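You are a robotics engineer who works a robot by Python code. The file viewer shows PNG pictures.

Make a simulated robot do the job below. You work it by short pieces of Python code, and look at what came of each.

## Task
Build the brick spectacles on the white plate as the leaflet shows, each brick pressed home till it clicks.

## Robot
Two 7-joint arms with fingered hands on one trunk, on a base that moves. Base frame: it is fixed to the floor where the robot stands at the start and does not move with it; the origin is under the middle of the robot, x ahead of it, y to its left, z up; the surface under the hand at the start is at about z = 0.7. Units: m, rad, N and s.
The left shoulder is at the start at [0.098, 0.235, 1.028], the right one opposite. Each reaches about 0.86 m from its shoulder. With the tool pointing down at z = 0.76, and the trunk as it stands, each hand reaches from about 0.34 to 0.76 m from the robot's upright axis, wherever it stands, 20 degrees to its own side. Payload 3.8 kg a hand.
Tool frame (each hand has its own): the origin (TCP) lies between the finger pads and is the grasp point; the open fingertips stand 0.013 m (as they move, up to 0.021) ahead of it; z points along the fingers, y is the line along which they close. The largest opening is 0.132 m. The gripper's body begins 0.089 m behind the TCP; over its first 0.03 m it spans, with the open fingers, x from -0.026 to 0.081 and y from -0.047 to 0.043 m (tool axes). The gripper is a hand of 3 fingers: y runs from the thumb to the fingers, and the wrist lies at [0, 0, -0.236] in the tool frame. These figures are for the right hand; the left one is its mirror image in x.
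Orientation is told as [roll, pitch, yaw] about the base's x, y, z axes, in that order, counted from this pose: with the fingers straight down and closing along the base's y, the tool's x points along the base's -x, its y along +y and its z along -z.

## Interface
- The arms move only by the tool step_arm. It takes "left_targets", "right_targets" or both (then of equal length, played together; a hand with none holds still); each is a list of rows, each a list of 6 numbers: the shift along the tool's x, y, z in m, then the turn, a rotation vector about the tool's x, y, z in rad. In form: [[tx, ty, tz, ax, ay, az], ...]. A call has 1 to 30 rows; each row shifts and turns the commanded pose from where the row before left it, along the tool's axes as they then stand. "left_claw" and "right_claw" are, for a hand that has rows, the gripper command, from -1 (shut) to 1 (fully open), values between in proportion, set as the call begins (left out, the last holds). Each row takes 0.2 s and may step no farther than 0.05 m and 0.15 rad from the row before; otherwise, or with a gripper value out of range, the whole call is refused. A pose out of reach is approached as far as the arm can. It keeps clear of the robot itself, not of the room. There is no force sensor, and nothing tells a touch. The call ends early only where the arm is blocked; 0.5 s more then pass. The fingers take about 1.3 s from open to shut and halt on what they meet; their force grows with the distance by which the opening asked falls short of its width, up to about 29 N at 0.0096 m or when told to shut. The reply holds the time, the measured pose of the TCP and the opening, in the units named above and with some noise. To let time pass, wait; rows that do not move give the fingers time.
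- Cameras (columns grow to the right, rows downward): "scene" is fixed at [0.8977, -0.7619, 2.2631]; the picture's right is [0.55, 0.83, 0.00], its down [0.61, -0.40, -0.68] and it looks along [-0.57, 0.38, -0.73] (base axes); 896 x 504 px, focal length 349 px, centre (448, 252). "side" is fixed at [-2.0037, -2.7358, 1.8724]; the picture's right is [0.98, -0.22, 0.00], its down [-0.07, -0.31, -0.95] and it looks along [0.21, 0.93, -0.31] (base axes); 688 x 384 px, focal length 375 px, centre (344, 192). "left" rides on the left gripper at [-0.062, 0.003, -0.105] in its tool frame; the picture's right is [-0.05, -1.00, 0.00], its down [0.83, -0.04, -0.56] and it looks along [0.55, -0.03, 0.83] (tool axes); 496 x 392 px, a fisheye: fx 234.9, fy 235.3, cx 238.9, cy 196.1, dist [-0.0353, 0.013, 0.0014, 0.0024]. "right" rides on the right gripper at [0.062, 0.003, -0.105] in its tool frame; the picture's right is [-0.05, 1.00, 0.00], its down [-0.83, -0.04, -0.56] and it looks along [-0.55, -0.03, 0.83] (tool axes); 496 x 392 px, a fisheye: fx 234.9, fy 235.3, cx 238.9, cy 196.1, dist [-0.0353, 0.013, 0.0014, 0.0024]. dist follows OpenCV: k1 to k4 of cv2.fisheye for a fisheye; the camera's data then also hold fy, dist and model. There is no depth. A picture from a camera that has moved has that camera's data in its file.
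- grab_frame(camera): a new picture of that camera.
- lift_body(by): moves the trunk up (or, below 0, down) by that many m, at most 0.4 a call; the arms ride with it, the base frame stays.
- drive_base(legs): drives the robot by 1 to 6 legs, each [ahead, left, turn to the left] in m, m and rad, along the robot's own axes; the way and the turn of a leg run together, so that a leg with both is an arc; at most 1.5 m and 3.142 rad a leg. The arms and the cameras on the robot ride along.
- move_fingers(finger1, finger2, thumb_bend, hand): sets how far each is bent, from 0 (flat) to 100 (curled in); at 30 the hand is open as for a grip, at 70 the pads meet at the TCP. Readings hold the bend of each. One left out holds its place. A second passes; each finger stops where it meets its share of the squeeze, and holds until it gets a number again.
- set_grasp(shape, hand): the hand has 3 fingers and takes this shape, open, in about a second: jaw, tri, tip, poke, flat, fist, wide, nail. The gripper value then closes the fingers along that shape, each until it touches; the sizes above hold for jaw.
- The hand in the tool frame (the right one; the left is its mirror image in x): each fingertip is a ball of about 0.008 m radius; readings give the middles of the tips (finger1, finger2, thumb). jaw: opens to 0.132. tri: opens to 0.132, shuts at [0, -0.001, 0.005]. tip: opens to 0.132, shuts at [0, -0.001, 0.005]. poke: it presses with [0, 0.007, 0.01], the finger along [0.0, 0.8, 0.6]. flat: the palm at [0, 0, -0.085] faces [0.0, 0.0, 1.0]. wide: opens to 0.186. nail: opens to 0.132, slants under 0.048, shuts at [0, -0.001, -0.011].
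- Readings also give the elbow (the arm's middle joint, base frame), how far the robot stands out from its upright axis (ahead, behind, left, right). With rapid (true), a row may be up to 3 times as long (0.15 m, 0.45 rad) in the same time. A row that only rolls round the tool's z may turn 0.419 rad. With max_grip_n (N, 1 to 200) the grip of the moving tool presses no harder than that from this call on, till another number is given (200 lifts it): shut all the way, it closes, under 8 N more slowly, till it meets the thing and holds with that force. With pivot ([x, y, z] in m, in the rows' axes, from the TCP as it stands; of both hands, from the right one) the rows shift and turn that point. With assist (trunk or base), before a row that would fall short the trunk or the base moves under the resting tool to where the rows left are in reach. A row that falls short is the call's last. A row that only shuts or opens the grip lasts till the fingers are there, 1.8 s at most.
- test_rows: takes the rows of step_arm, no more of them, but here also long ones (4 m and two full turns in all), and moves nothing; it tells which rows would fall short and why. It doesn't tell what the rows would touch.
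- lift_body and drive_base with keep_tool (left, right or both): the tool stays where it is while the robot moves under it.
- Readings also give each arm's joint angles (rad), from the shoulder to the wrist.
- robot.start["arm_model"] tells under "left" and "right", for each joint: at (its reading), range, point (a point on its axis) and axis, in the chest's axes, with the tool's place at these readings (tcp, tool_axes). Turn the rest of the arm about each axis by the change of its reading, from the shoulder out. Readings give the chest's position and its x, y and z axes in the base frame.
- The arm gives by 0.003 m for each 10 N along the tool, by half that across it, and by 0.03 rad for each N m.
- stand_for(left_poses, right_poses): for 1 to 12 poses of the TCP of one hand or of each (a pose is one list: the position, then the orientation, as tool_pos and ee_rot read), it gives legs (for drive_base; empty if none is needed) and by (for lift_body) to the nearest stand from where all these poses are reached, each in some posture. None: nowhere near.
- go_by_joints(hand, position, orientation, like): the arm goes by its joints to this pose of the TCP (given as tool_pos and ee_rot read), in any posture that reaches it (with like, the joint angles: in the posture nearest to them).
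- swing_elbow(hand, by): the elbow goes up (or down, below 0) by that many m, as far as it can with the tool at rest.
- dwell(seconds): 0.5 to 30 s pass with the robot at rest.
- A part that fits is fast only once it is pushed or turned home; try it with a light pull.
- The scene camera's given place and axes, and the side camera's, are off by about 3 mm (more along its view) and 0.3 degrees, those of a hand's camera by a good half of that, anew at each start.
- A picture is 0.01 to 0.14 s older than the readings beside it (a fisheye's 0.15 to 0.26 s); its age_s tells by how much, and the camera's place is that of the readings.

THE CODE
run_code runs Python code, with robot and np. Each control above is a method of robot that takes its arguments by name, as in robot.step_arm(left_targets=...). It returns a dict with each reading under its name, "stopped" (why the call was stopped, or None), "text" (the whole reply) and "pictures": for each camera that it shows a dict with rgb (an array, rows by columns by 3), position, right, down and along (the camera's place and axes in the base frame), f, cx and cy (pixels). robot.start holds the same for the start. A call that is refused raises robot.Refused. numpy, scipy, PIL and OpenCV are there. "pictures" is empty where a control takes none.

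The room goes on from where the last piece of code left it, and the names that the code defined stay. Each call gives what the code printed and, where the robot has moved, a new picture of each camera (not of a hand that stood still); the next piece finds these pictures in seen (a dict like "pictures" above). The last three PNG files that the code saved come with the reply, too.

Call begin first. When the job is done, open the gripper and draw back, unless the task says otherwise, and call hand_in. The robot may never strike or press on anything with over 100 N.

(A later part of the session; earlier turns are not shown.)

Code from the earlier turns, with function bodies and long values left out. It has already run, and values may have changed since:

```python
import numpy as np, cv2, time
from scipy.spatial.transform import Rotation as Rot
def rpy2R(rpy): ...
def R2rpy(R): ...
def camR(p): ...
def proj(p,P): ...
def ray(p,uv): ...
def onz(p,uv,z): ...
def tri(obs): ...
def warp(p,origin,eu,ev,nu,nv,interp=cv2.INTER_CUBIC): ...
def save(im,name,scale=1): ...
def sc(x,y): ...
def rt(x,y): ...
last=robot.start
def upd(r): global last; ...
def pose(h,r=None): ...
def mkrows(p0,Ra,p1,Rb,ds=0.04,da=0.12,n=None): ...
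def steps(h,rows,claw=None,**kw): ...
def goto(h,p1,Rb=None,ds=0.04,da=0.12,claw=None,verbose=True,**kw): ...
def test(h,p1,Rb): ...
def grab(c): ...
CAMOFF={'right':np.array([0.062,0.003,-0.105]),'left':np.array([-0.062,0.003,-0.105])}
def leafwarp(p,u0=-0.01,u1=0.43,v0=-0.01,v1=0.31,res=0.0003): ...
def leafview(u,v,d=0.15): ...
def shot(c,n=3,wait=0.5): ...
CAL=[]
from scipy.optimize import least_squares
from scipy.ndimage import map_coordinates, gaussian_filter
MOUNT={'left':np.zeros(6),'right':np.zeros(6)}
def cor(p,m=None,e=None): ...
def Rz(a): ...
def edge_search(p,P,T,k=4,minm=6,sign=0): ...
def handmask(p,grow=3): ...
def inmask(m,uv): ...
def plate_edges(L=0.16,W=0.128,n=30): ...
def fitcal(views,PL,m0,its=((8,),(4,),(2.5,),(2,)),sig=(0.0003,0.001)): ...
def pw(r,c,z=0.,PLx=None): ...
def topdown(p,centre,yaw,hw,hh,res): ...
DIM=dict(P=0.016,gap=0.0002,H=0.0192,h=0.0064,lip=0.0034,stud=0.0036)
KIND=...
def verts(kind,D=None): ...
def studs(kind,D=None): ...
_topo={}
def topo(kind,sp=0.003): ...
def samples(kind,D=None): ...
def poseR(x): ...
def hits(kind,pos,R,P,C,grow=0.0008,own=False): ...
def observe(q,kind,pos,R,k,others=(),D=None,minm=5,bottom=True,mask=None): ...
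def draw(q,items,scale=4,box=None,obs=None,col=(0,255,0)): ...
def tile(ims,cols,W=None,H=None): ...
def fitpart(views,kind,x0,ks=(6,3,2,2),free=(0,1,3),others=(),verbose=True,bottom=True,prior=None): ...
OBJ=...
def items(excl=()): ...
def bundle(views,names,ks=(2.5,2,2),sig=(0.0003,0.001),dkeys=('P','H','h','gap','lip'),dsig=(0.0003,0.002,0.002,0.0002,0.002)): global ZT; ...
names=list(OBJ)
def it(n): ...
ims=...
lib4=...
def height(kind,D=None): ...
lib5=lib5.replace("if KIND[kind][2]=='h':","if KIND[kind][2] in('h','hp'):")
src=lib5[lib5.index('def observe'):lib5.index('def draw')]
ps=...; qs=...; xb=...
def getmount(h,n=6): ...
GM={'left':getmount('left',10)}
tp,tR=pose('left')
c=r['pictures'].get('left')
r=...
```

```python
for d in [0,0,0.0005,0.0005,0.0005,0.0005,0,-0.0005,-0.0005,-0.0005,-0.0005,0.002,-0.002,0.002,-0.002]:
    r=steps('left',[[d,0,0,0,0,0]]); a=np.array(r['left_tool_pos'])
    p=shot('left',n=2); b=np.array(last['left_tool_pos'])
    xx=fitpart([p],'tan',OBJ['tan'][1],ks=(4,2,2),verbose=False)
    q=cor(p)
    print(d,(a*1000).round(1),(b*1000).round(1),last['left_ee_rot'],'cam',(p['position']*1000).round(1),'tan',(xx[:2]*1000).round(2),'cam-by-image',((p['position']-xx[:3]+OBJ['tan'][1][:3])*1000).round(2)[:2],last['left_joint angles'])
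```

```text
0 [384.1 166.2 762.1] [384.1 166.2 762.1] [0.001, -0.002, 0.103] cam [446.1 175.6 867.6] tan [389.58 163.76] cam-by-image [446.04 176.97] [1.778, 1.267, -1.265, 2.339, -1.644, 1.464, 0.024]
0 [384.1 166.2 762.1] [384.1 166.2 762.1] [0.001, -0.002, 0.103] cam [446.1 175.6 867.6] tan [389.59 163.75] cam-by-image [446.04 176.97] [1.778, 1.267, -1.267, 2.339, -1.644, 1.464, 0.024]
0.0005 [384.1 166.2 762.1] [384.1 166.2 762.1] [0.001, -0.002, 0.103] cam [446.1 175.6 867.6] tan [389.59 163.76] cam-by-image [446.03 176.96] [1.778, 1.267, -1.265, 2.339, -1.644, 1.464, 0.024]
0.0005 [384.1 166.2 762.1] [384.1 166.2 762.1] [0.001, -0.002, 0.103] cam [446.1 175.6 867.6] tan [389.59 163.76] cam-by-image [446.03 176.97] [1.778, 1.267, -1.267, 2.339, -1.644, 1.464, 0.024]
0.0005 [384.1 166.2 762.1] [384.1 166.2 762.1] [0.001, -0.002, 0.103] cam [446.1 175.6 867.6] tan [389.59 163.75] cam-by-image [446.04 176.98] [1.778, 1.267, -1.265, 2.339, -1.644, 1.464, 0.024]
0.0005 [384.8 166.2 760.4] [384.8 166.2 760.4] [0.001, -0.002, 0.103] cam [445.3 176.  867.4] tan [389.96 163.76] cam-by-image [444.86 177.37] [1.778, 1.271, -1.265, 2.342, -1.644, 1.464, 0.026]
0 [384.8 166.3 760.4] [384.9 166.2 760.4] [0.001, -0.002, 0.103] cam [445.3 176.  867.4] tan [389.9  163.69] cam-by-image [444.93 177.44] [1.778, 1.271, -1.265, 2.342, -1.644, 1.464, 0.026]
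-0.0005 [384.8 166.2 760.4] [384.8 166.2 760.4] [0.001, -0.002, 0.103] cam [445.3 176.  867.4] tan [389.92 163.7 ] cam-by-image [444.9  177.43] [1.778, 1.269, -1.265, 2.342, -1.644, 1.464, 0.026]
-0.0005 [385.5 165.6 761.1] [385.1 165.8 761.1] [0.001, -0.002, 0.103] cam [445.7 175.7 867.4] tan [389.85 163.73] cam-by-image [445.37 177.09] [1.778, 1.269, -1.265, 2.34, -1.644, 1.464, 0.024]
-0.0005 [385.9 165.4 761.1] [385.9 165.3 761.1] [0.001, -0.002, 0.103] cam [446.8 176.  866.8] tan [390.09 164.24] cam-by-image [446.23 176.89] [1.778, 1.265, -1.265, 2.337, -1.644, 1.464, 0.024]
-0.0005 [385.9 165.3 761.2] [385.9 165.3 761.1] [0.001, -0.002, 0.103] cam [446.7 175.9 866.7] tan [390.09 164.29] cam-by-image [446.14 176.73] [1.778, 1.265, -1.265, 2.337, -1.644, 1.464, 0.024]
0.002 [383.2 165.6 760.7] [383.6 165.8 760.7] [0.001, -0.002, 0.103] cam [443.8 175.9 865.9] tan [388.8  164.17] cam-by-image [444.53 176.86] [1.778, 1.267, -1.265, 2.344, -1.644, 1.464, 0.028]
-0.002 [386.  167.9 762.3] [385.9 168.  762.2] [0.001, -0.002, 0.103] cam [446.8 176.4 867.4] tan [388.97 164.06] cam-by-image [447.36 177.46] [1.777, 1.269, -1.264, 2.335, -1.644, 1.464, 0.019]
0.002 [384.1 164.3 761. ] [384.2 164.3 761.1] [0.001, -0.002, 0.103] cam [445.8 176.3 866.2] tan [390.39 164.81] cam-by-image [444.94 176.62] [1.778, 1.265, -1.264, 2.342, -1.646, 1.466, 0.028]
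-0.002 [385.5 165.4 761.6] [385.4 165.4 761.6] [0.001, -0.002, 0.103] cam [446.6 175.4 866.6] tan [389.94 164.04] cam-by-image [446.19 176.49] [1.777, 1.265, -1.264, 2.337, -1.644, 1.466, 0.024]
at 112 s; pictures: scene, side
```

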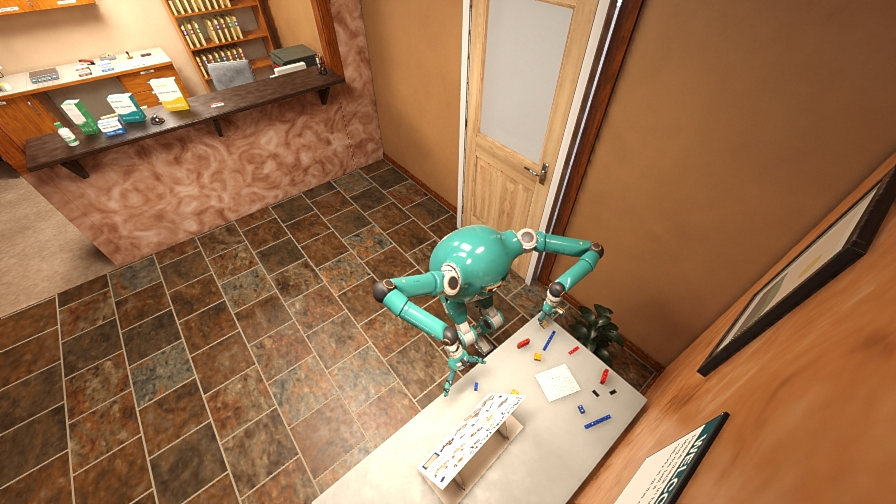

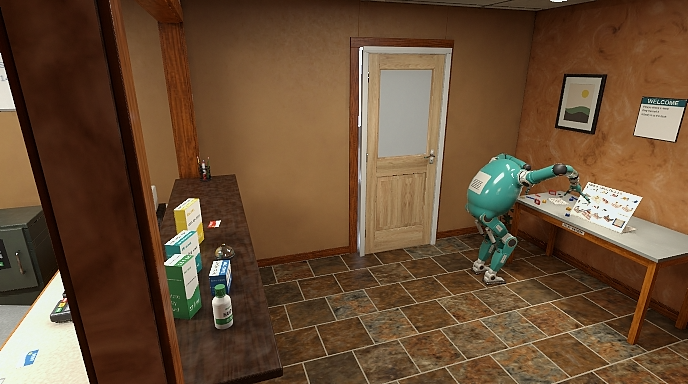

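```python
lib6 = r'''
CMD=globals().get('CMD',{}); PAIRS=globals().get('PAIRS',{'left':[],'right':[]})
GIVEN=globals().get('GIVEN',{})
def given(h):
    A=PAIRS[h]; nom=CAMOFF[h]; n=len(A)
    t=(nom*12+np.sum([a for a,b in A],0))/(12+n) if n else nom
    t=np.clip(t,nom-0.0005,nom+0.0005)
    return t,Rot.from_matrix([b for a,b in A]).mean().as_matrix()
def shot(c,n=2,wait=0.5):
    if wait: upd(robot.dwell(seconds=wait))
    ps=[robot.grab_frame(camera=c)['pictures'][c] for i in range(n)]
    p=dict(ps[-1]); p['rgb']=np.mean([q['rgb'] for q in ps],0).round().astype(np.uint8)
    for k in ['position','right','down','along']: p[k]=np.mean([q[k] for q in ps],0)
    p['cam']=c
    if c in PAIRS:
        tp,tR=pose(c); pr=(tR.T@(p['position']-tp),tR.T@camR(p))
        if not PAIRS[c] or np.linalg.norm(pr[0]-PAIRS[c][-1][0])>0.0003: PAIRS[c].append(pr)
        t,Rm=given(c); R=camR(p)@Rm.T; pc=p['position']-R@t
        p['tp']=0.8*pc+0.2*tp; p['tR']=Rot.from_matrix([R,tR]).mean([3,1]).as_matrix(); p['tips']=np.array(last[c+'_fingertips']); p['width']=last[c+'_width']
    return p
def mv(h,p1=None,Rb=None,ds=0.04,da=0.12,claw=None,n=None,free=True,gain=0.3,verbose=True,**kw):
    p0,Ra=CMD[h]
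    p1=p0.copy() if p1 is None else np.array(p1,float); Rb=Ra if Rb is None else Rb
    r=steps(h,mkrows(p0,Ra,p1,Rb,ds,da,n),claw,**kw)
    CMD[h]=(p1,Rb)
    s=shot(h,n=2); SH[h]=s
    e=s['tp']-p1; er=Rot.from_matrix(s['tR']@Rb.T).as_rotvec()
    if r.get('stopped'): CMD[h]=(s['tp'],s['tR']); print('CMD reset')
    elif free: CMD[h]=(p1+gain*e,Rot.from_rotvec(gain*er).as_matrix()@Rb)
    if verbose: print(h,'at',s['tp'].round(4),'yaw',R2rpy(s['tR'])[2].round(3),'err mm',(e*1000).round(1),'mrad',(er*1000).round(0),'w',last[h+'_width'])
    return s
def resync(h):
    s=shot(h); CMD[h]=(s['tp'],s['tR']); SH[h]=s
def dn(yaw): return rpy2R([0,0,yaw])
def turn(h,p1,dyaw,**kw):
    """move while turning about the vertical by dyaw (any size)"""
    p0,Ra=CMD[h]; k=int(np.ceil(abs(dyaw)/2.0)) or 1
    for i in range(1,k+1): s=mv(h,p0+(np.array(p1)-p0)*i/k,Rz(dyaw*i/k)@Ra,**kw)
    return s
SH=globals().get('SH',{})
'''
open('lib6.py','w').write(lib6); exec(lib6)
resync('left')
for z in (0.765,0.755,0.765,0.755,0.76,0.75): s=mv('left',[0.387,0.165,z],dn(0.103))
print(given('left'),len(PAIRS['left']))
def drawtips(s,scale=4,box=(100,90,400,280),items=()):
    q=cor(s); im=draw(q,items,scale,box)
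    for t in s['tips']:
        c=s['tp']+s['tR']@t; d=c-q['position']; d/=np.linalg.norm(d); a=np.cross(d,[0,0,1.]); a/=np.linalg.norm(a); b=np.cross(d,a)
        for th in np.linspace(0,2*np.pi,24,endpoint=False):
            u=proj(q,c+0.008*(np.cos(th)*a+np.sin(th)*b))[0]
            cv2.circle(im,tuple((((u-box[:2]+0.5)*scale-0.5)*16).round().astype(int).tolist()),20,(255,255,0),-1,cv2.LINE_AA,4)
    return im
xx=fitpart([s],'tan',OBJ['tan'][1],ks=(4,2,2))
save(drawtips(s,items=[it('tan')]),'a.png')
```

```text
left at [0.3865 0.1657 0.765 ] yaw 0.104 err mm [-0.5  0.7 -0. ] mrad [ 1. -2.  1.] w 0.0591
left at [0.3867 0.1655 0.7549] yaw 0.103 err mm [-0.3  0.5 -0.1] mrad [ 1. -2. -0.] w 0.0591
left at [0.3884 0.1648 0.7643] yaw 0.103 err mm [ 1.4 -0.2 -0.7] mrad [ 1. -2.  0.] w 0.0591
left at [0.3864 0.1641 0.7551] yaw 0.104 err mm [-0.6 -0.9  0.1] mrad [ 1. -1.  1.] w 0.0591
left at [0.3869 0.1648 0.7601] yaw 0.103 err mm [-0.1 -0.2  0.1] mrad [ 1. -2. -0.] w 0.0591
left at [0.3871 0.1656 0.751 ] yaw 0.103 err mm [0.1 0.6 1. ] mrad [ 1. -2. -0.] w 0.0591
(array([-0.06173228,  0.00320077, -0.10503259]), array([[-0.0542645 ,  0.83060783,  0.55420754],
       [-0.99852132, -0.04333511, -0.03282124],
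       [-0.00324493, -0.55516908,  0.83173119]])) 7
tan [ 0.3895  0.1639  0.699  -3.0399] n [57] med px 0.17
at 119 s; pictures: scene, left, side, a.png
```

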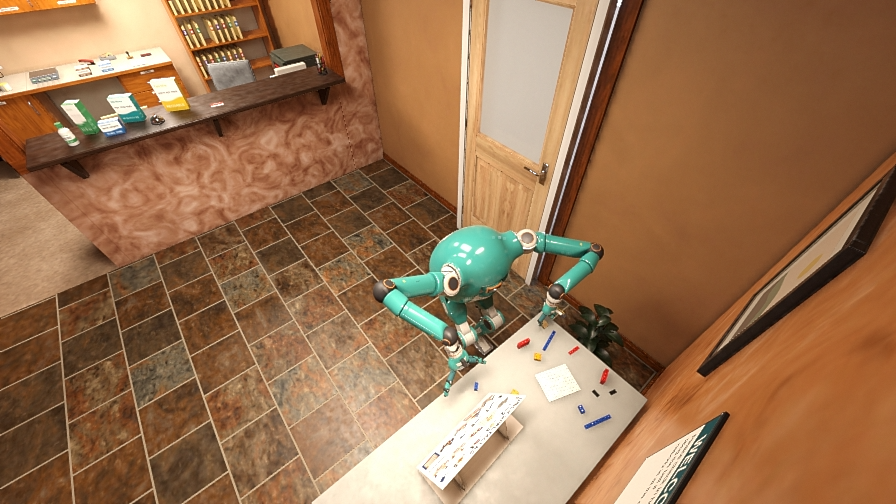

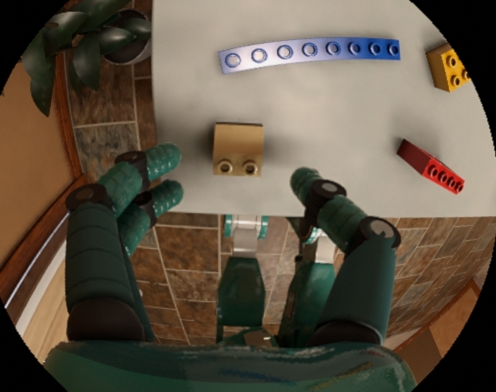

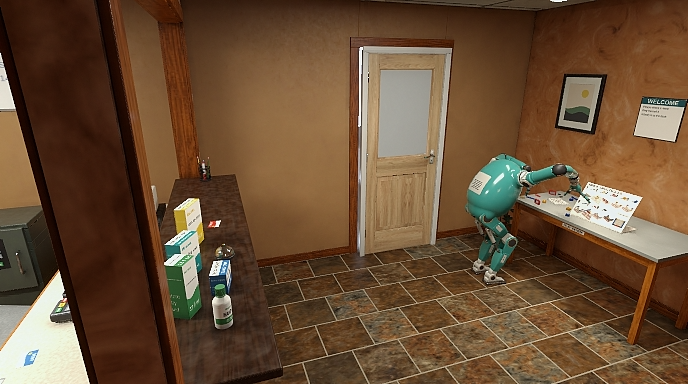

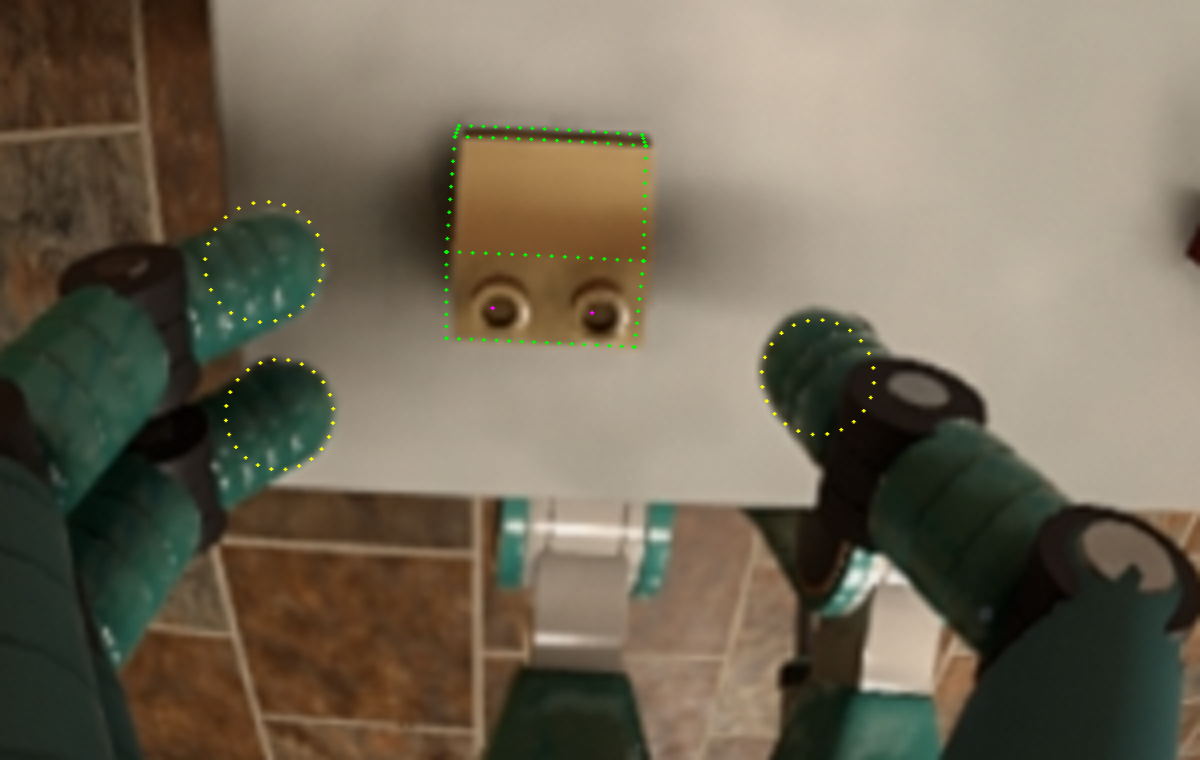

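```python
RNOM={'left':np.array([[-0.0513,0.8307,0.5543],[-0.9987,-0.0427,-0.0285],[0,-0.555,0.8318]]),'right':np.array([[-0.0513,-0.8307,-0.5543],[0.9987,-0.0427,-0.0285],[0,-0.555,0.8318]])}
for h in RNOM:
    u,s_,vt=np.linalg.svd(RNOM[h]); RNOM[h]=u@vt
def given(h):
    A=PAIRS[h]; nom=CAMOFF[h]; n=len(A)
    t=(nom*12+np.sum([a for a,b in A],0))/(12+n) if n else nom
    return np.clip(t,nom-0.0005,nom+0.0005),RNOM[h]
def mv(h,p1=None,Rb=None,ds=0.04,da=0.12,claw=None,n=None,free=True,gain=0.25,verbose=True,**kw):
    p0,Ra=CMD[h]
    p1=p0.copy() if p1 is None else np.array(p1,float); Rb=Ra if Rb is None else Rb
    r=steps(h,mkrows(p0,Ra,p1,Rb,ds,da,n),claw,**kw)
    CMD[h]=(p1,Rb)
    s=shot(h,n=2); SH[h]=s
    e=s['tp']-p1; er=Rot.from_matrix(s['tR']@Rb.T).as_rotvec()
    if r.get('stopped'): CMD[h]=(s['tp'],s['tR']); print('CMD reset')
    elif free:
        gp=gain if np.linalg.norm(p1-p0)>0.003 else 0; gr=gain if Rot.from_matrix(Ra.T@Rb).magnitude()>0.03 else 0
        CMD[h]=(p1+gp*e,Rot.from_rotvec(gr*er).as_matrix()@Rb)
    if verbose: print(h,'at',s['tp'].round(4),'yaw',R2rpy(s['tR'])[2].round(3),'err mm',(e*1000).round(1),'mrad',(er*1000).round(0),'w',last[h+'_width'])
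    return s
s=mv('left',[0.387,0.165,0.75],dn(0.2)); s=mv('left',[0.387,0.165,0.745],dn(0.0)); s=mv('left',[0.387,0.165,0.735],dn(0.103),claw=-0.25)
xx=fitpart([s],'tan',OBJ['tan'][1],ks=(4,2,2))
s=mv('left',[0.3872,0.165,0.7165],dn(0.103),ds=0.008)
xx=fitpart([s],'tan',OBJ['tan'][1],ks=(4,2,2))
print('tips in part frame',((s['tp']+s['tips']@s['tR'].T-xx[:3])@poseR(xx)*1000).round(1))
save(drawtips(s,items=[it('tan')]),'a.png')
```

```text
left at [0.3869 0.1649 0.7499] yaw 0.199 err mm [-0.1 -0.1 -0.1] mrad [-2. -1. -1.] w 0.0591
left at [0.3874 0.1652 0.7441] yaw 0.006 err mm [ 0.4  0.2 -0.9] mrad [-2. -2.  6.] w 0.0591
left at [0.3861 0.1645 0.735 ] yaw 0.098 err mm [-0.9 -0.5  0. ] mrad [ 3.  5. -5.] w 0.0485
tan [ 0.389   0.1642  0.699  -3.0396] n [53] med px 0.13
left at [0.3872 0.1639 0.7162] yaw 0.105 err mm [ 0.  -1.1 -0.3] mrad [ 1. -1.  2.] w 0.0496
tan [ 0.3897  0.163   0.699  -3.0374] n [56] med px 0.31
tips in part frame [[ -9.7 -34.3  12.5]
 [ 14.2 -33.7  12.2]
 [  2.3  33.   13. ]]
at 124 s; pictures: scene, left, side, a.png
```

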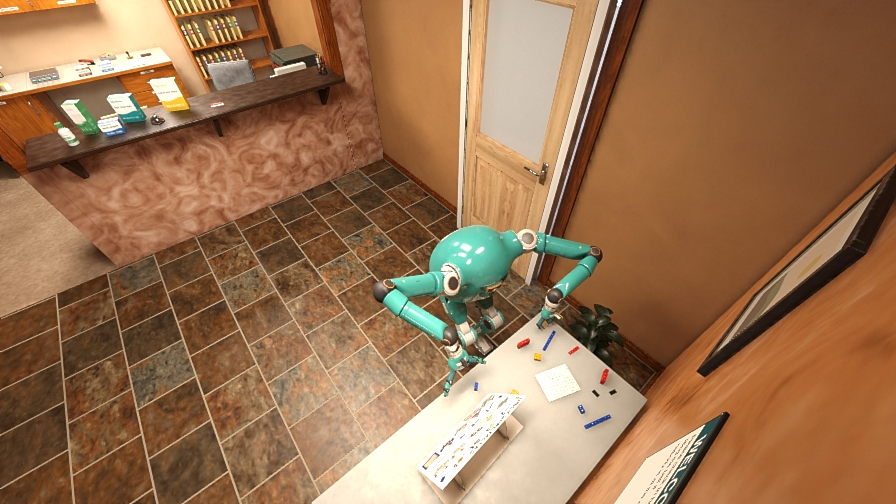

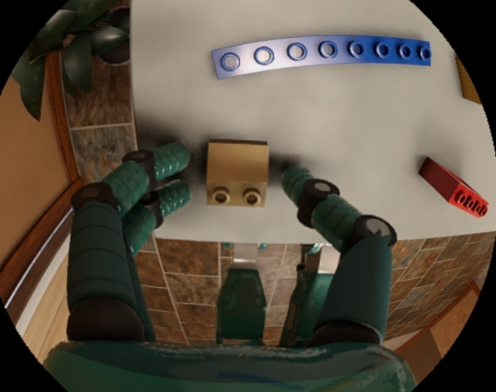

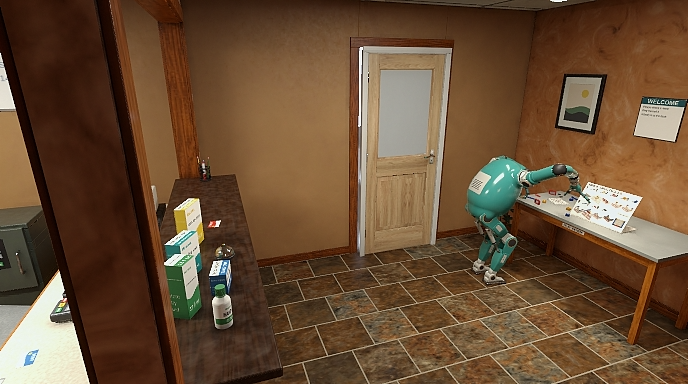

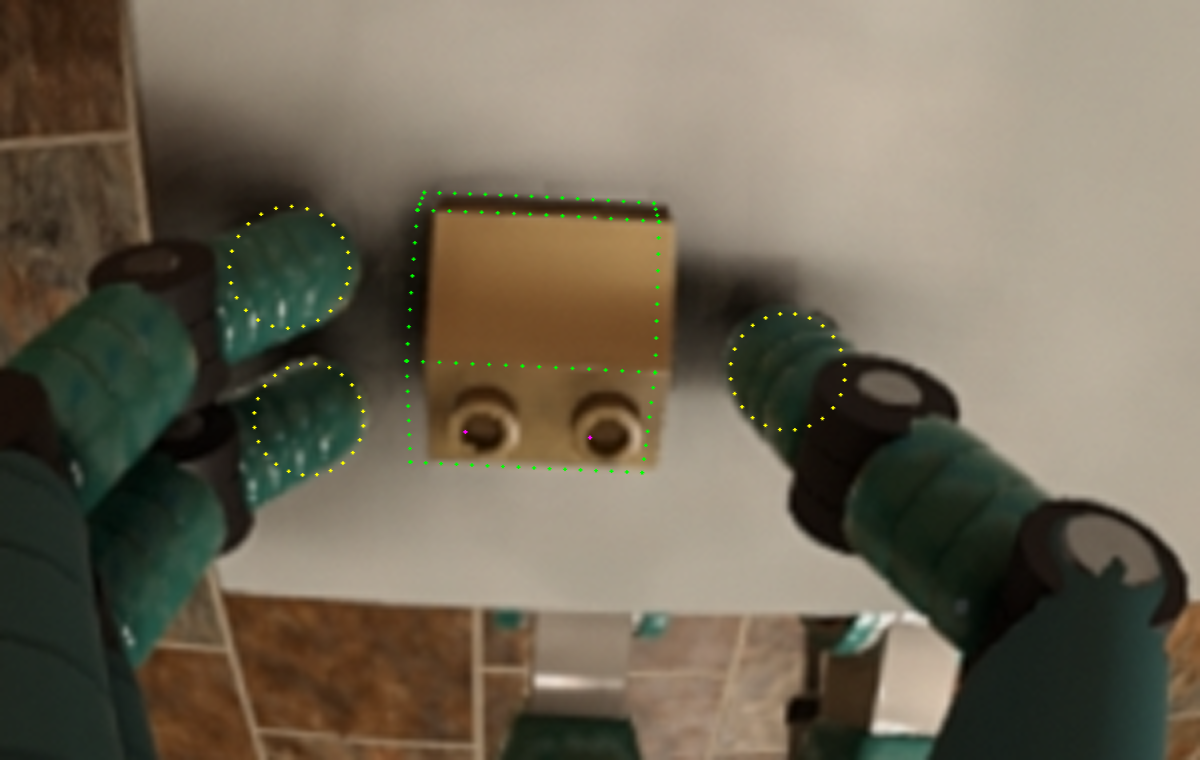

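```python
def grip(h,claw,N=None,wait=1.0):
    kw={} if N is None else dict(max_grip_n=N)
    r=steps(h,[[0.]*6],claw,**kw); upd(robot.dwell(seconds=wait)); print('w',last[h+'_width'],last[h+'_fingertips'],last[h+'_bend']); return last
def tipsin(s,xx): return ((s['tp']+s['tips']@s['tR'].T-xx[:3])@poseR(xx)*1000).round(1)
grip('left',-1,5)
s=shot('left'); xx=fitpart([s],'tan',xx,ks=(4,2,2)); print(tipsin(s,xx)); ims=[drawtips(s,items=[('tan',xx[:3],poseR(xx))],box=(150,110,340,240))]
grip('left',-1,15)
s=shot('left'); xx=fitpart([s],'tan',xx,ks=(4,2,2)); print(tipsin(s,xx)); ims.append(drawtips(s,items=[('tan',xx[:3],poseR(xx))],box=(150,110,340,240)))
INH=(s['tR'].T@(xx[:3]-s['tp']),s['tR'].T@poseR(xx)); print(INH)
s0=s
s=mv('left',CMD['left'][0]+[0,0,0.03],ds=0.008)
ims.append(drawtips(s,items=[('tan',s['tp']+s['tR']@INH[0],s['tR']@INH[1])],box=(150,110,340,240)))
save(tile(ims,2),'a.png')
```

```text
w 0.0273 [[-0.0122, 0.02, 0.006], [0.0119, 0.0206, 0.0059], [0.0, -0.0231, 0.0039]] [62.0, 62.0, 61.0]
tan [ 0.3897  0.163   0.699  -3.0412] n [40] med px 0.2
[[ -9.8 -21.2  11.3]
 [ 14.3 -21.7  11.4]
 [  2.2  21.9  13.4]]
w 0.0267 [[-0.0121, 0.0211, 0.0045], [0.0119, 0.0206, 0.0056], [-0.0003, -0.0216, 0.0038]] [62.0, 62.0, 62.0]
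tan [ 0.3896  0.1633  0.699  -3.0406] n [40] med px 0.21
[[ -9.8 -22.1  12.8]
 [ 14.2 -21.5  11.7]
 [  1.8  20.7  13.5]]
(array([-0.00218882, -0.0009176 ,  0.01732168]), array([[ 9.99990664e-01,  4.26095074e-03, -7.18271082e-04],
       [ 4.26128415e-03, -9.99990813e-01,  4.63301378e-04],
       [-7.16290379e-04, -4.66357810e-04, -9.99999635e-01]]))
left at [0.3877 0.1649 0.7463] yaw 0.105 err mm [ 0.4  0.1 -0.1] mrad [1. 0. 2.] w 0.0267
at 131 s; pictures: scene, left, side, a.png
```

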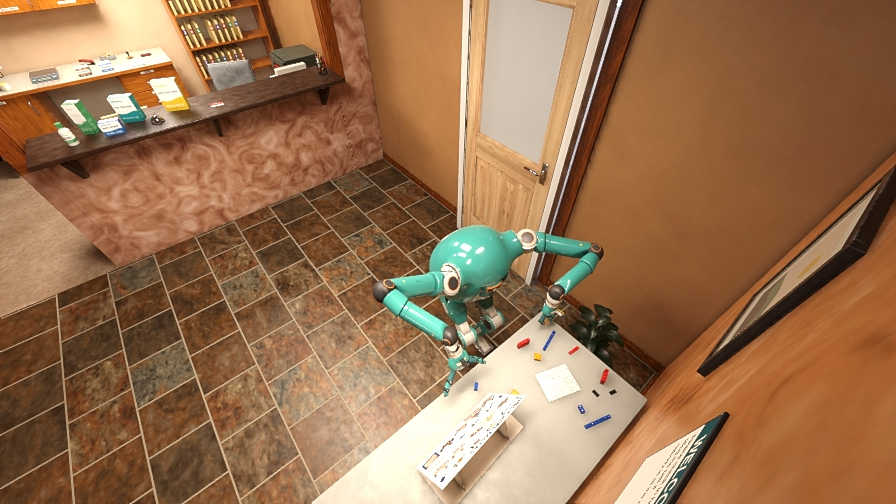

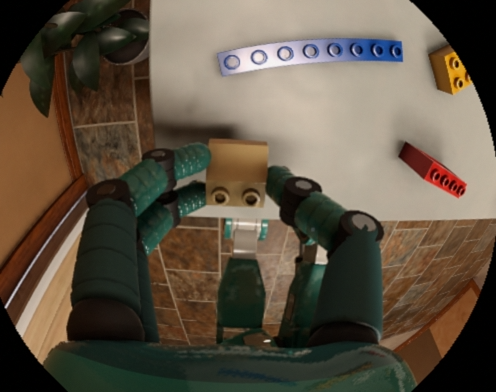

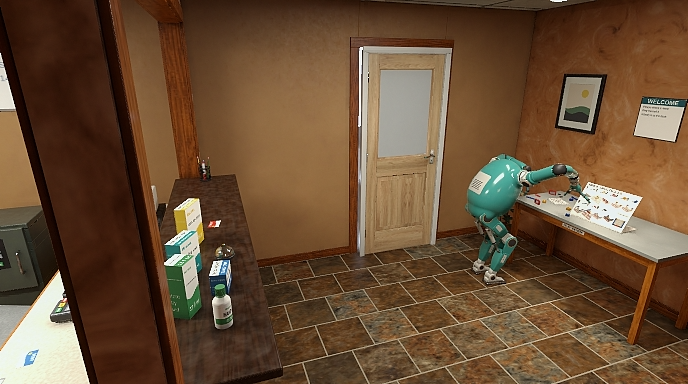

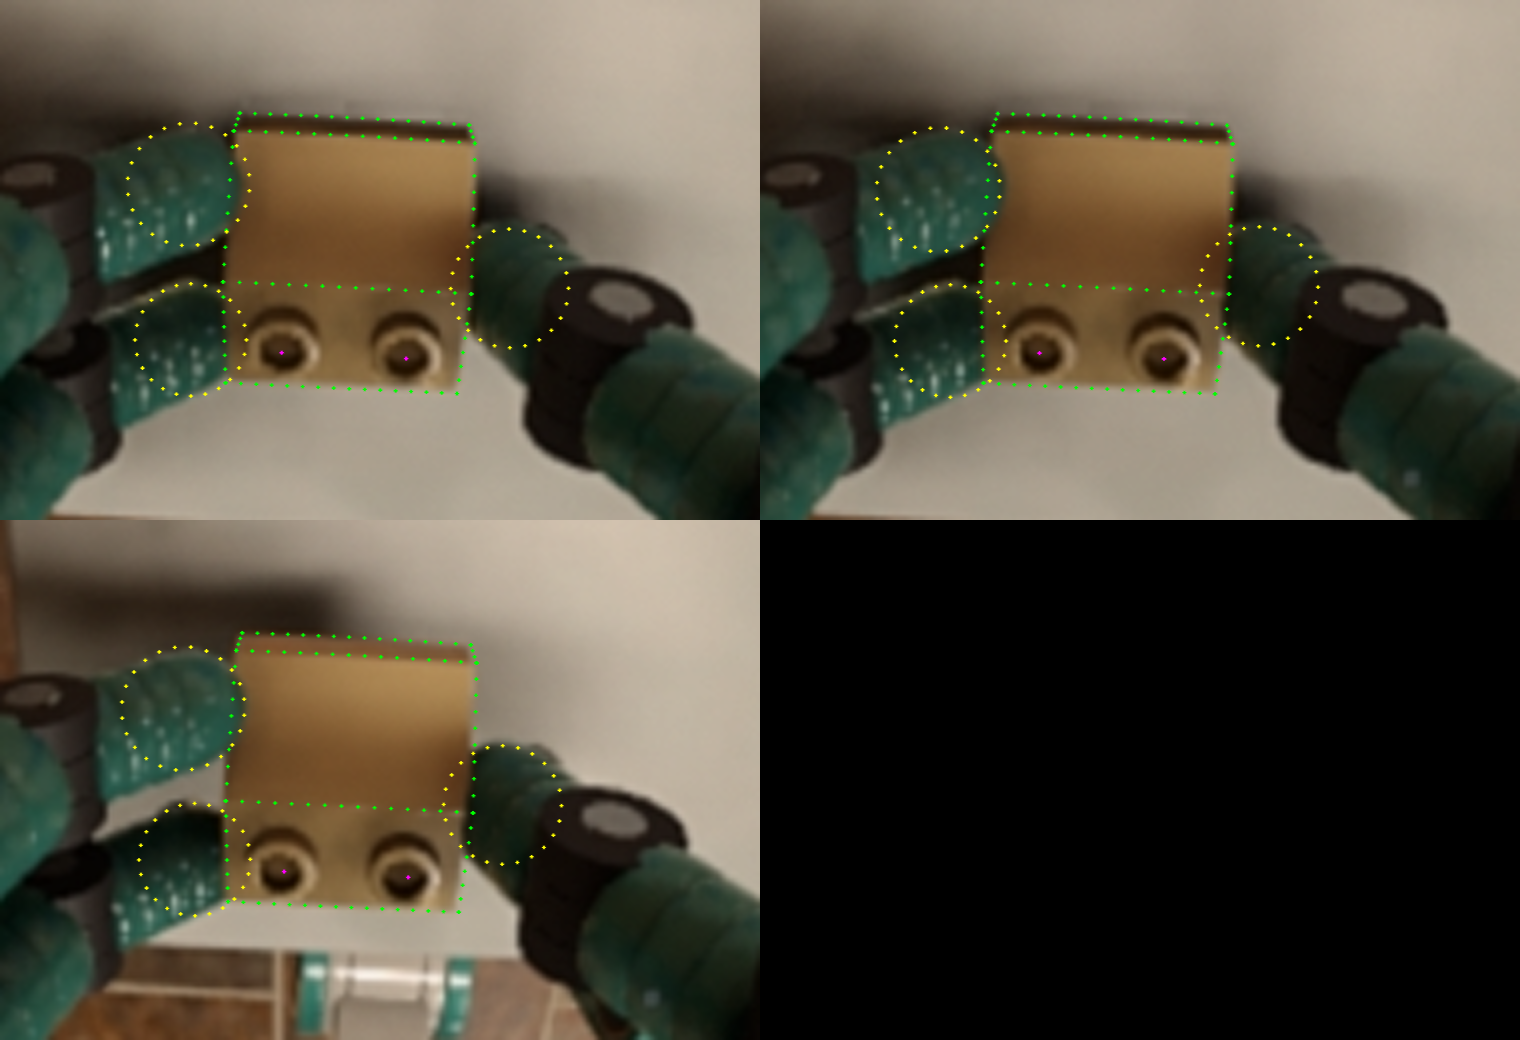

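```python
lib7 = r'''
PLACED=globals().get('PLACED',{})   # name -> (kind,row,col,z above the plate's top)
def slot(kind,r,c,z,px=None):
    px=OBJ['plate'][1] if px is None else px; R=poseR(px)
    return (kind,px[:3]+R@np.array([(r-3.5)*DIM['P'],-(c-4.5)*DIM['P'],DIM['hp']+z]),R)
def built(px=None,excl=()):
    px=OBJ['plate'][1] if px is None else px
    return [('plate',px[:3],poseR(px))]+[slot(*v,px) for n,v in PLACED.items() if n not in excl]
def handmask(p,grow=3):
    im=gaussian_filter(p['rgb'].astype(float),(0.7,0.7,0)); r,g,b=im[:,:,0],im[:,:,1],im[:,:,2]
    m=((g>r*1.08+2)&(g>b*0.92)).astype(np.uint8)
    m=cv2.morphologyEx(m,cv2.MORPH_OPEN,np.ones((3,3),np.uint8))
    dark=((im.max(2)<60)&(im.max(2)-im.min(2)<22)).astype(np.uint8); dark=cv2.morphologyEx(dark,cv2.MORPH_OPEN,np.ones((5,5),np.uint8))
    near=cv2.dilate(m,cv2.getStructuringElement(cv2.MORPH_ELLIPSE,(41,41)))
    if DARKMASK: m=m|(dark&near)
    m=cv2.morphologyEx(m,cv2.MORPH_CLOSE,cv2.getStructuringElement(cv2.MORPH_ELLIPSE,(9,9)))
    return cv2.dilate(m,cv2.getStructuringElement(cv2.MORPH_ELLIPSE,(2*grow+1,2*grow+1)))>0
DARKMASK=True
def locate(s,held=None,ks=(5,3,2,2),sig=(0.0006,0.0015),verbose=True,excl=(),extra=(),move=None):
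    """camera pose against the plate and what is built on it; returns a corrected picture and the tool pose"""
    h=s['cam']; m=handmask(s,4); B=built(excl=excl); e=np.zeros(6); S=[samples(k)[0]@R.T+pos for k,pos,R in B]
    sg=np.r_[[move or sig[0]*2]*2,sig[0],sig[1],sig[1],sig[1]*3 if not move else 0.05]
    q0=cor(s)
    for k in ks:
        q=cor(s,e=e); oth=list(extra)
        if held is not None: oth.append((held[0],q['position']+camR(q)@held[1],camR(q)@held[2]))
        obs=[observe(q,kd,pos,R,k,[b for jj,b in enumerate(B) if jj!=j]+oth,mask=m,bottom=False) for j,(kd,pos,R) in enumerate(B)]
        P=np.vstack([S[j][o[0]] for j,o in enumerate(obs)]); uv=np.vstack([o[1] for o in obs]); n=np.vstack([o[2] for o in obs])
        def res(e):
            r=np.einsum('ij,ij->i',proj(cor(s,e=e),P)-uv,n)/(0.4 if k<4 else 1.0)
            return np.r_[0.6*np.sign(r)*np.sqrt(np.log1p(r*r)),e/sg]
        f=least_squares(res,e,x_scale=1e-3); e=f.x
    q=cor(s,e=e); r=np.einsum('ij,ij->i',proj(q,P)-uv,n)
    if verbose: print(' locate e',(e*1000).round(1),'n',[len(o[0]) for o in obs],'med px',np.median(np.abs(r)).round(2))
    t,Rm=given(h); mm=MOUNT[h]; Rc=Rm@Rot.from_rotvec(mm[3:]).as_matrix(); tc=t+Rm@mm[:3]
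    q['tR']=camR(q)@Rc.T; q['tp']=q['position']-q['tR']@tc; q['e']=e; q['used']=(uv,r)
    return q
def fitheld(q,held,prior=(0.002,0.002,0.0005,0.02,0.02,0.05),ks=(4,2,2),verbose=True,others=(),bottom=True):
    """held=(kind,pos,R) in camera frame; prior: along part x,y / depth along the ray, tilts, yaw"""
    kd,p0,R0_=held; m=handmask(q,3); C=q['position']; Rc=camR(q); Pl,_=samples(kd); x=np.zeros(6)
    c0=np.array([0,0,height(kd)*0.7]); pc=p0+R0_@c0; d=pc/np.linalg.norm(pc); a=R0_[:,0]-d*(d@R0_[:,0]); a/=np.linalg.norm(a); b=np.cross(d,a)
    def po(x):
        R=R0_@Rot.from_rotvec(x[3:]).as_matrix(); return pc+a*x[0]+b*x[1]+d*x[2]-R@c0,R
    for k in ks:
        p,R=po(x); i,uv,n=observe(q,kd,C+Rc@p,Rc@R,k,others,mask=m,bottom=bottom)
        def res(x):
            p,R=po(x); r=np.einsum('ij,ij->i',proj(q,(Pl[i]@R.T+p)@Rc.T+C)-uv,n)/(0.4 if k<4 else 1)
            return np.r_[0.6*np.sign(r)*np.sqrt(np.log1p(r*r)),x/np.array(prior)]
        f=least_squares(res,x,x_scale=1e-3); x=f.x
    if verbose: print(' held change',(x*1000).round(1),'n',len(i),'cost/n',round(f.cost/max(len(i),1),3))
    return (kd,)+po(x)
def world(q,held): return (held[0],q['position']+camR(q)@held[1],camR(q)@held[2])
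def incam(q,item): return (item[0],camR(q).T@(item[1]-q['position']),camR(q).T@item[2])
def offs(item,tgt):
    R=tgt[2]; Ri=item[2]
    c=[Ri@Rz(k*np.pi/2) for k in ((0,1,2,3) if item[0]=='yel' else (0,) if item[0]=='tan' else (0,2))]
    rv=min([Rot.from_matrix(R.T@a).as_rotvec() for a in c],key=np.linalg.norm)
    return R.T@(item[1]-tgt[1]),rv
'''
open('lib7.py','w').write(lib7); exec(lib7)
HELD=incam(cor(s0),('tan',xx[:3],poseR(xx)))
HELD=fitheld(cor(s),HELD)
TG=slot('tan',0.5,4.5,0); print(TG[1])
mv('left',[0.42,0.14,0.80])
s=turn('left',[TG[1][0],TG[1][1],0.78],OBJ['plate'][1][3]+np.pi-0.103)
print(last['left_joint angles'])
s=mv('left',[TG[1][0]+0.002,TG[1][1],0.745])
q=locate(s,HELD); HELD=fitheld(q,HELD); d,rv=offs(world(q,HELD),TG); print('offset mm',(d*1000).round(2),'mrad',(rv*1000).round(0))
save(draw(q,built()+[world(q,HELD)],4,(70,40,430,300)),'a.png')
```

```text
held change [-0.1 -0.1  0.5 -2.3 -4.  -2.1] n 37 cost/n 0.096
[0.59313361 0.01615437 0.70558784]
left at [0.421  0.1388 0.7998] yaw 0.104 err mm [ 1.  -1.2 -0.2] mrad [-1. -0.  1.] w 0.0267
left at [0.5064 0.0781 0.7897] yaw 1.495 err mm [-0.3  0.2 -0.2] mrad [-2. -5. -3.] w 0.0267
left at [0.5937 0.0171 0.7813] yaw 2.894 err mm [0.6 0.9 1.3] mrad [-2.  0.  1.] w 0.0267
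[2.023, 0.616, -1.311, 1.227, -1.583, 1.548, 2.375]
left at [0.5945 0.0184 0.7449] yaw 2.893 err mm [-0.6  2.3 -0.1] mrad [ 1. -1.  0.] w 0.0267
 locate e [ 0.7 -0.8  0.1 -0.2  0.1  0.3] n [39] med px 0.11
 held change [0.  0.1 0.2 3.5 8.6 6.9] n 31 cost/n 0.132
offset mm [-0.47  2.66 21.83] mrad [3. 3. 2.]
at 140 s; pictures: scene, left, side, a.png
```

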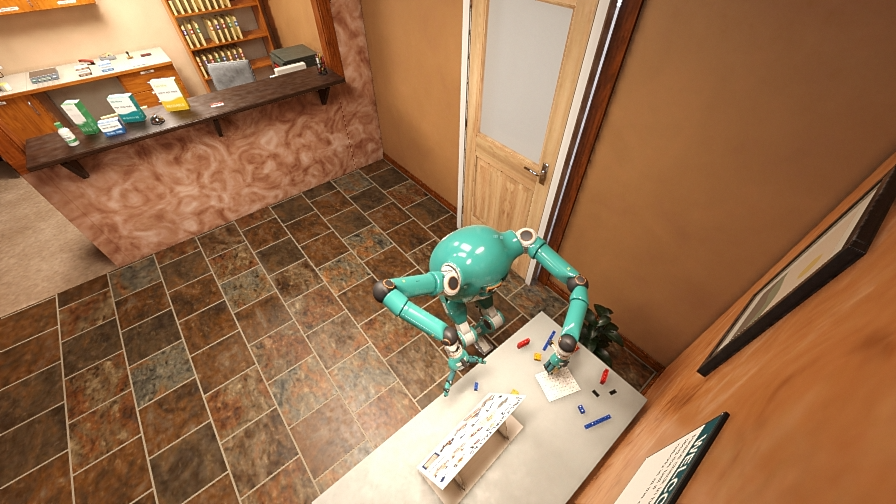

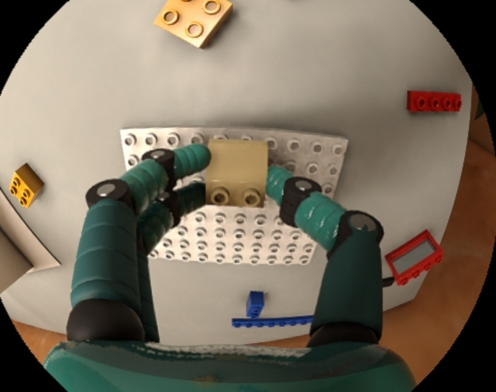

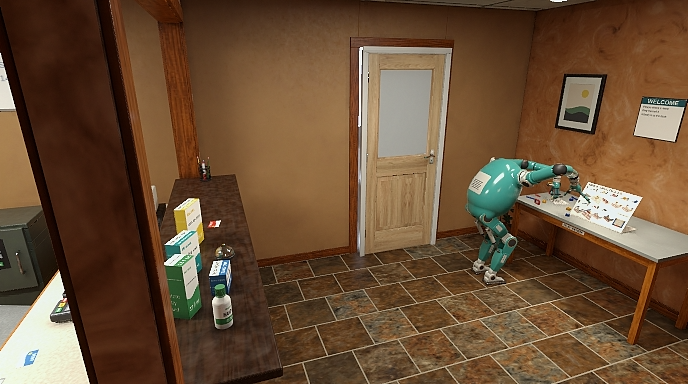

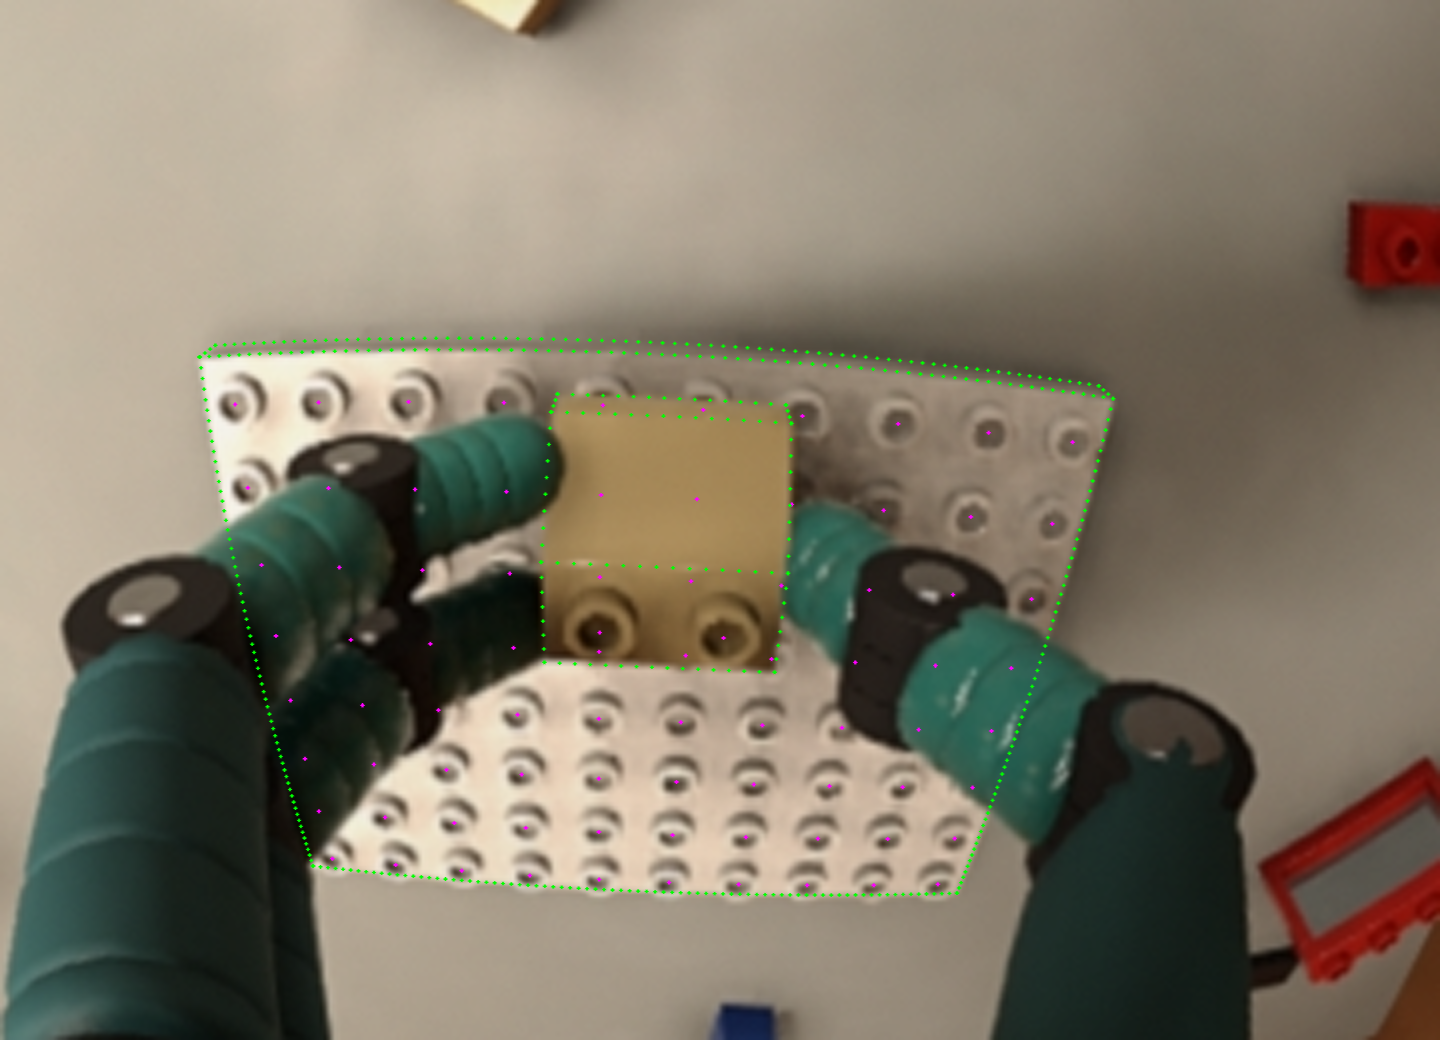

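```python
src=lib5[lib5.index('def observe'):lib5.index('def draw')].replace("dist[:,None]<3)","dist[:,None]<(1.8 if kind=='plate' else 2.5))"); exec(src)
lib8 = r'''
def measure(h,s=None,refit=True,verbose=False,prior=(0.002,0.002,0.0003,0.01,0.01,0.03),**kw):
    global HELD,Q
    s=s or shot(h); q=locate(s,HELD,verbose=verbose,**kw)
    if refit: HELD=fitheld(q,HELD,prior=prior,verbose=verbose)
    d,rv=offs(world(q,HELD),TG); Q=q
    print('  off mm',(d*1000).round(2),'mrad',(rv*1000).round(0),'| tool-cmd',((q['tp']-CMD[h][0])*1000).round(1),'e',(q['e']*1000).round(1),'w',last[h+'_width'])
    return d,rv
def servo(h,z,tol=0.0003,rtol=0.005,n=6,tilt=0.0,refit=True,bias=(0,0)):
    d,rv=measure(h,refit=refit)
    for i in range(n):
        e=d-[bias[0],bias[1],z]
        if np.abs(e[:2]).max()<tol and abs(e[2])<0.001 and abs(rv[2])<rtol: break
        g=1.0 if np.abs(e).max()>0.002 else 0.8
        w=-TG[2]@(rv*[tilt,tilt,1.0 if abs(rv[2])>rtol*0.6 else 0])*g; dR=Rot.from_rotvec(w).as_matrix()
        p,R=CMD[h]; arm=world(Q,HELD)[1]-Q['tp']
        s=mv(h,p-TG[2]@e*g-(dR@arm-arm),dR@R,ds=0.008,free=False,verbose=False)
        d,rv=measure(h,s,refit=refit)
    return d,rv
def lower(h,dz,ds=0.002,refit=True,**kw):
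    s=mv(h,CMD[h][0]-[0,0,dz],ds=ds,free=False,verbose=False)
    return measure(h,s,refit=refit,**kw)
def view(name='a.png',scale=6,pad=45,q=None,items=None):
    q=q or Q; items=items or [world(q,HELD)]
    uv=np.vstack([proj(q,verts(k)@R.T+p) for k,p,R in items]); lo=np.maximum(uv.min(0)-pad,0).astype(int); hi=np.minimum(uv.max(0)+pad,[496,392]).astype(int)
    box=(lo[0],lo[1],hi[0],hi[1]); sc=max(2,min(scale,int(800/(hi[0]-lo[0])),int(1000/(hi[1]-lo[1]))))
    save(np.hstack([draw(q,[],sc,box),draw(q,built()+items,sc,box)]),name)
'''
open('lib8.py','w').write(lib8); exec(lib8)
servo('left',0.012,n=2); servo('left',0.007)
view()
```

```text
off mm [-0.78  2.39 22.03] mrad [3. 4. 0.] | tool-cmd [-0.1  0.8  0.2] e [ 0.4 -0.8  0.2 -0.3 -0.2 -1.3] w 0.0267
  off mm [ 0.63 -0.27 12.81] mrad [ 1.  4. -2.] | tool-cmd [0.4 0.4 1.1] e [-0.4  1.1 -0.3  0.5  0.3 -2.7] w 0.0267
  off mm [ 0.58 -0.16 11.85] mrad [1. 6. 1.] | tool-cmd [0.8 0.2 0.8] e [ 0.2  0.1 -0.7  0.1  0.5 -0.4] w 0.0267
  off mm [ 0.61 -0.28 11.78] mrad [ 1.  5. -0.] | tool-cmd [0.7 0.1 0.7] e [ 0.1  0.  -0.7  0.1  0.5 -0.3] w 0.0267
  off mm [-0.29 -0.17  7.53] mrad [2. 6. 4.] | tool-cmd [0.4 0.1 1.3] e [-0.3 -0.   0.2 -0.1 -0.1  0.2] w 0.0267
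at 144 s; pictures: scene, left, side, a.png
```

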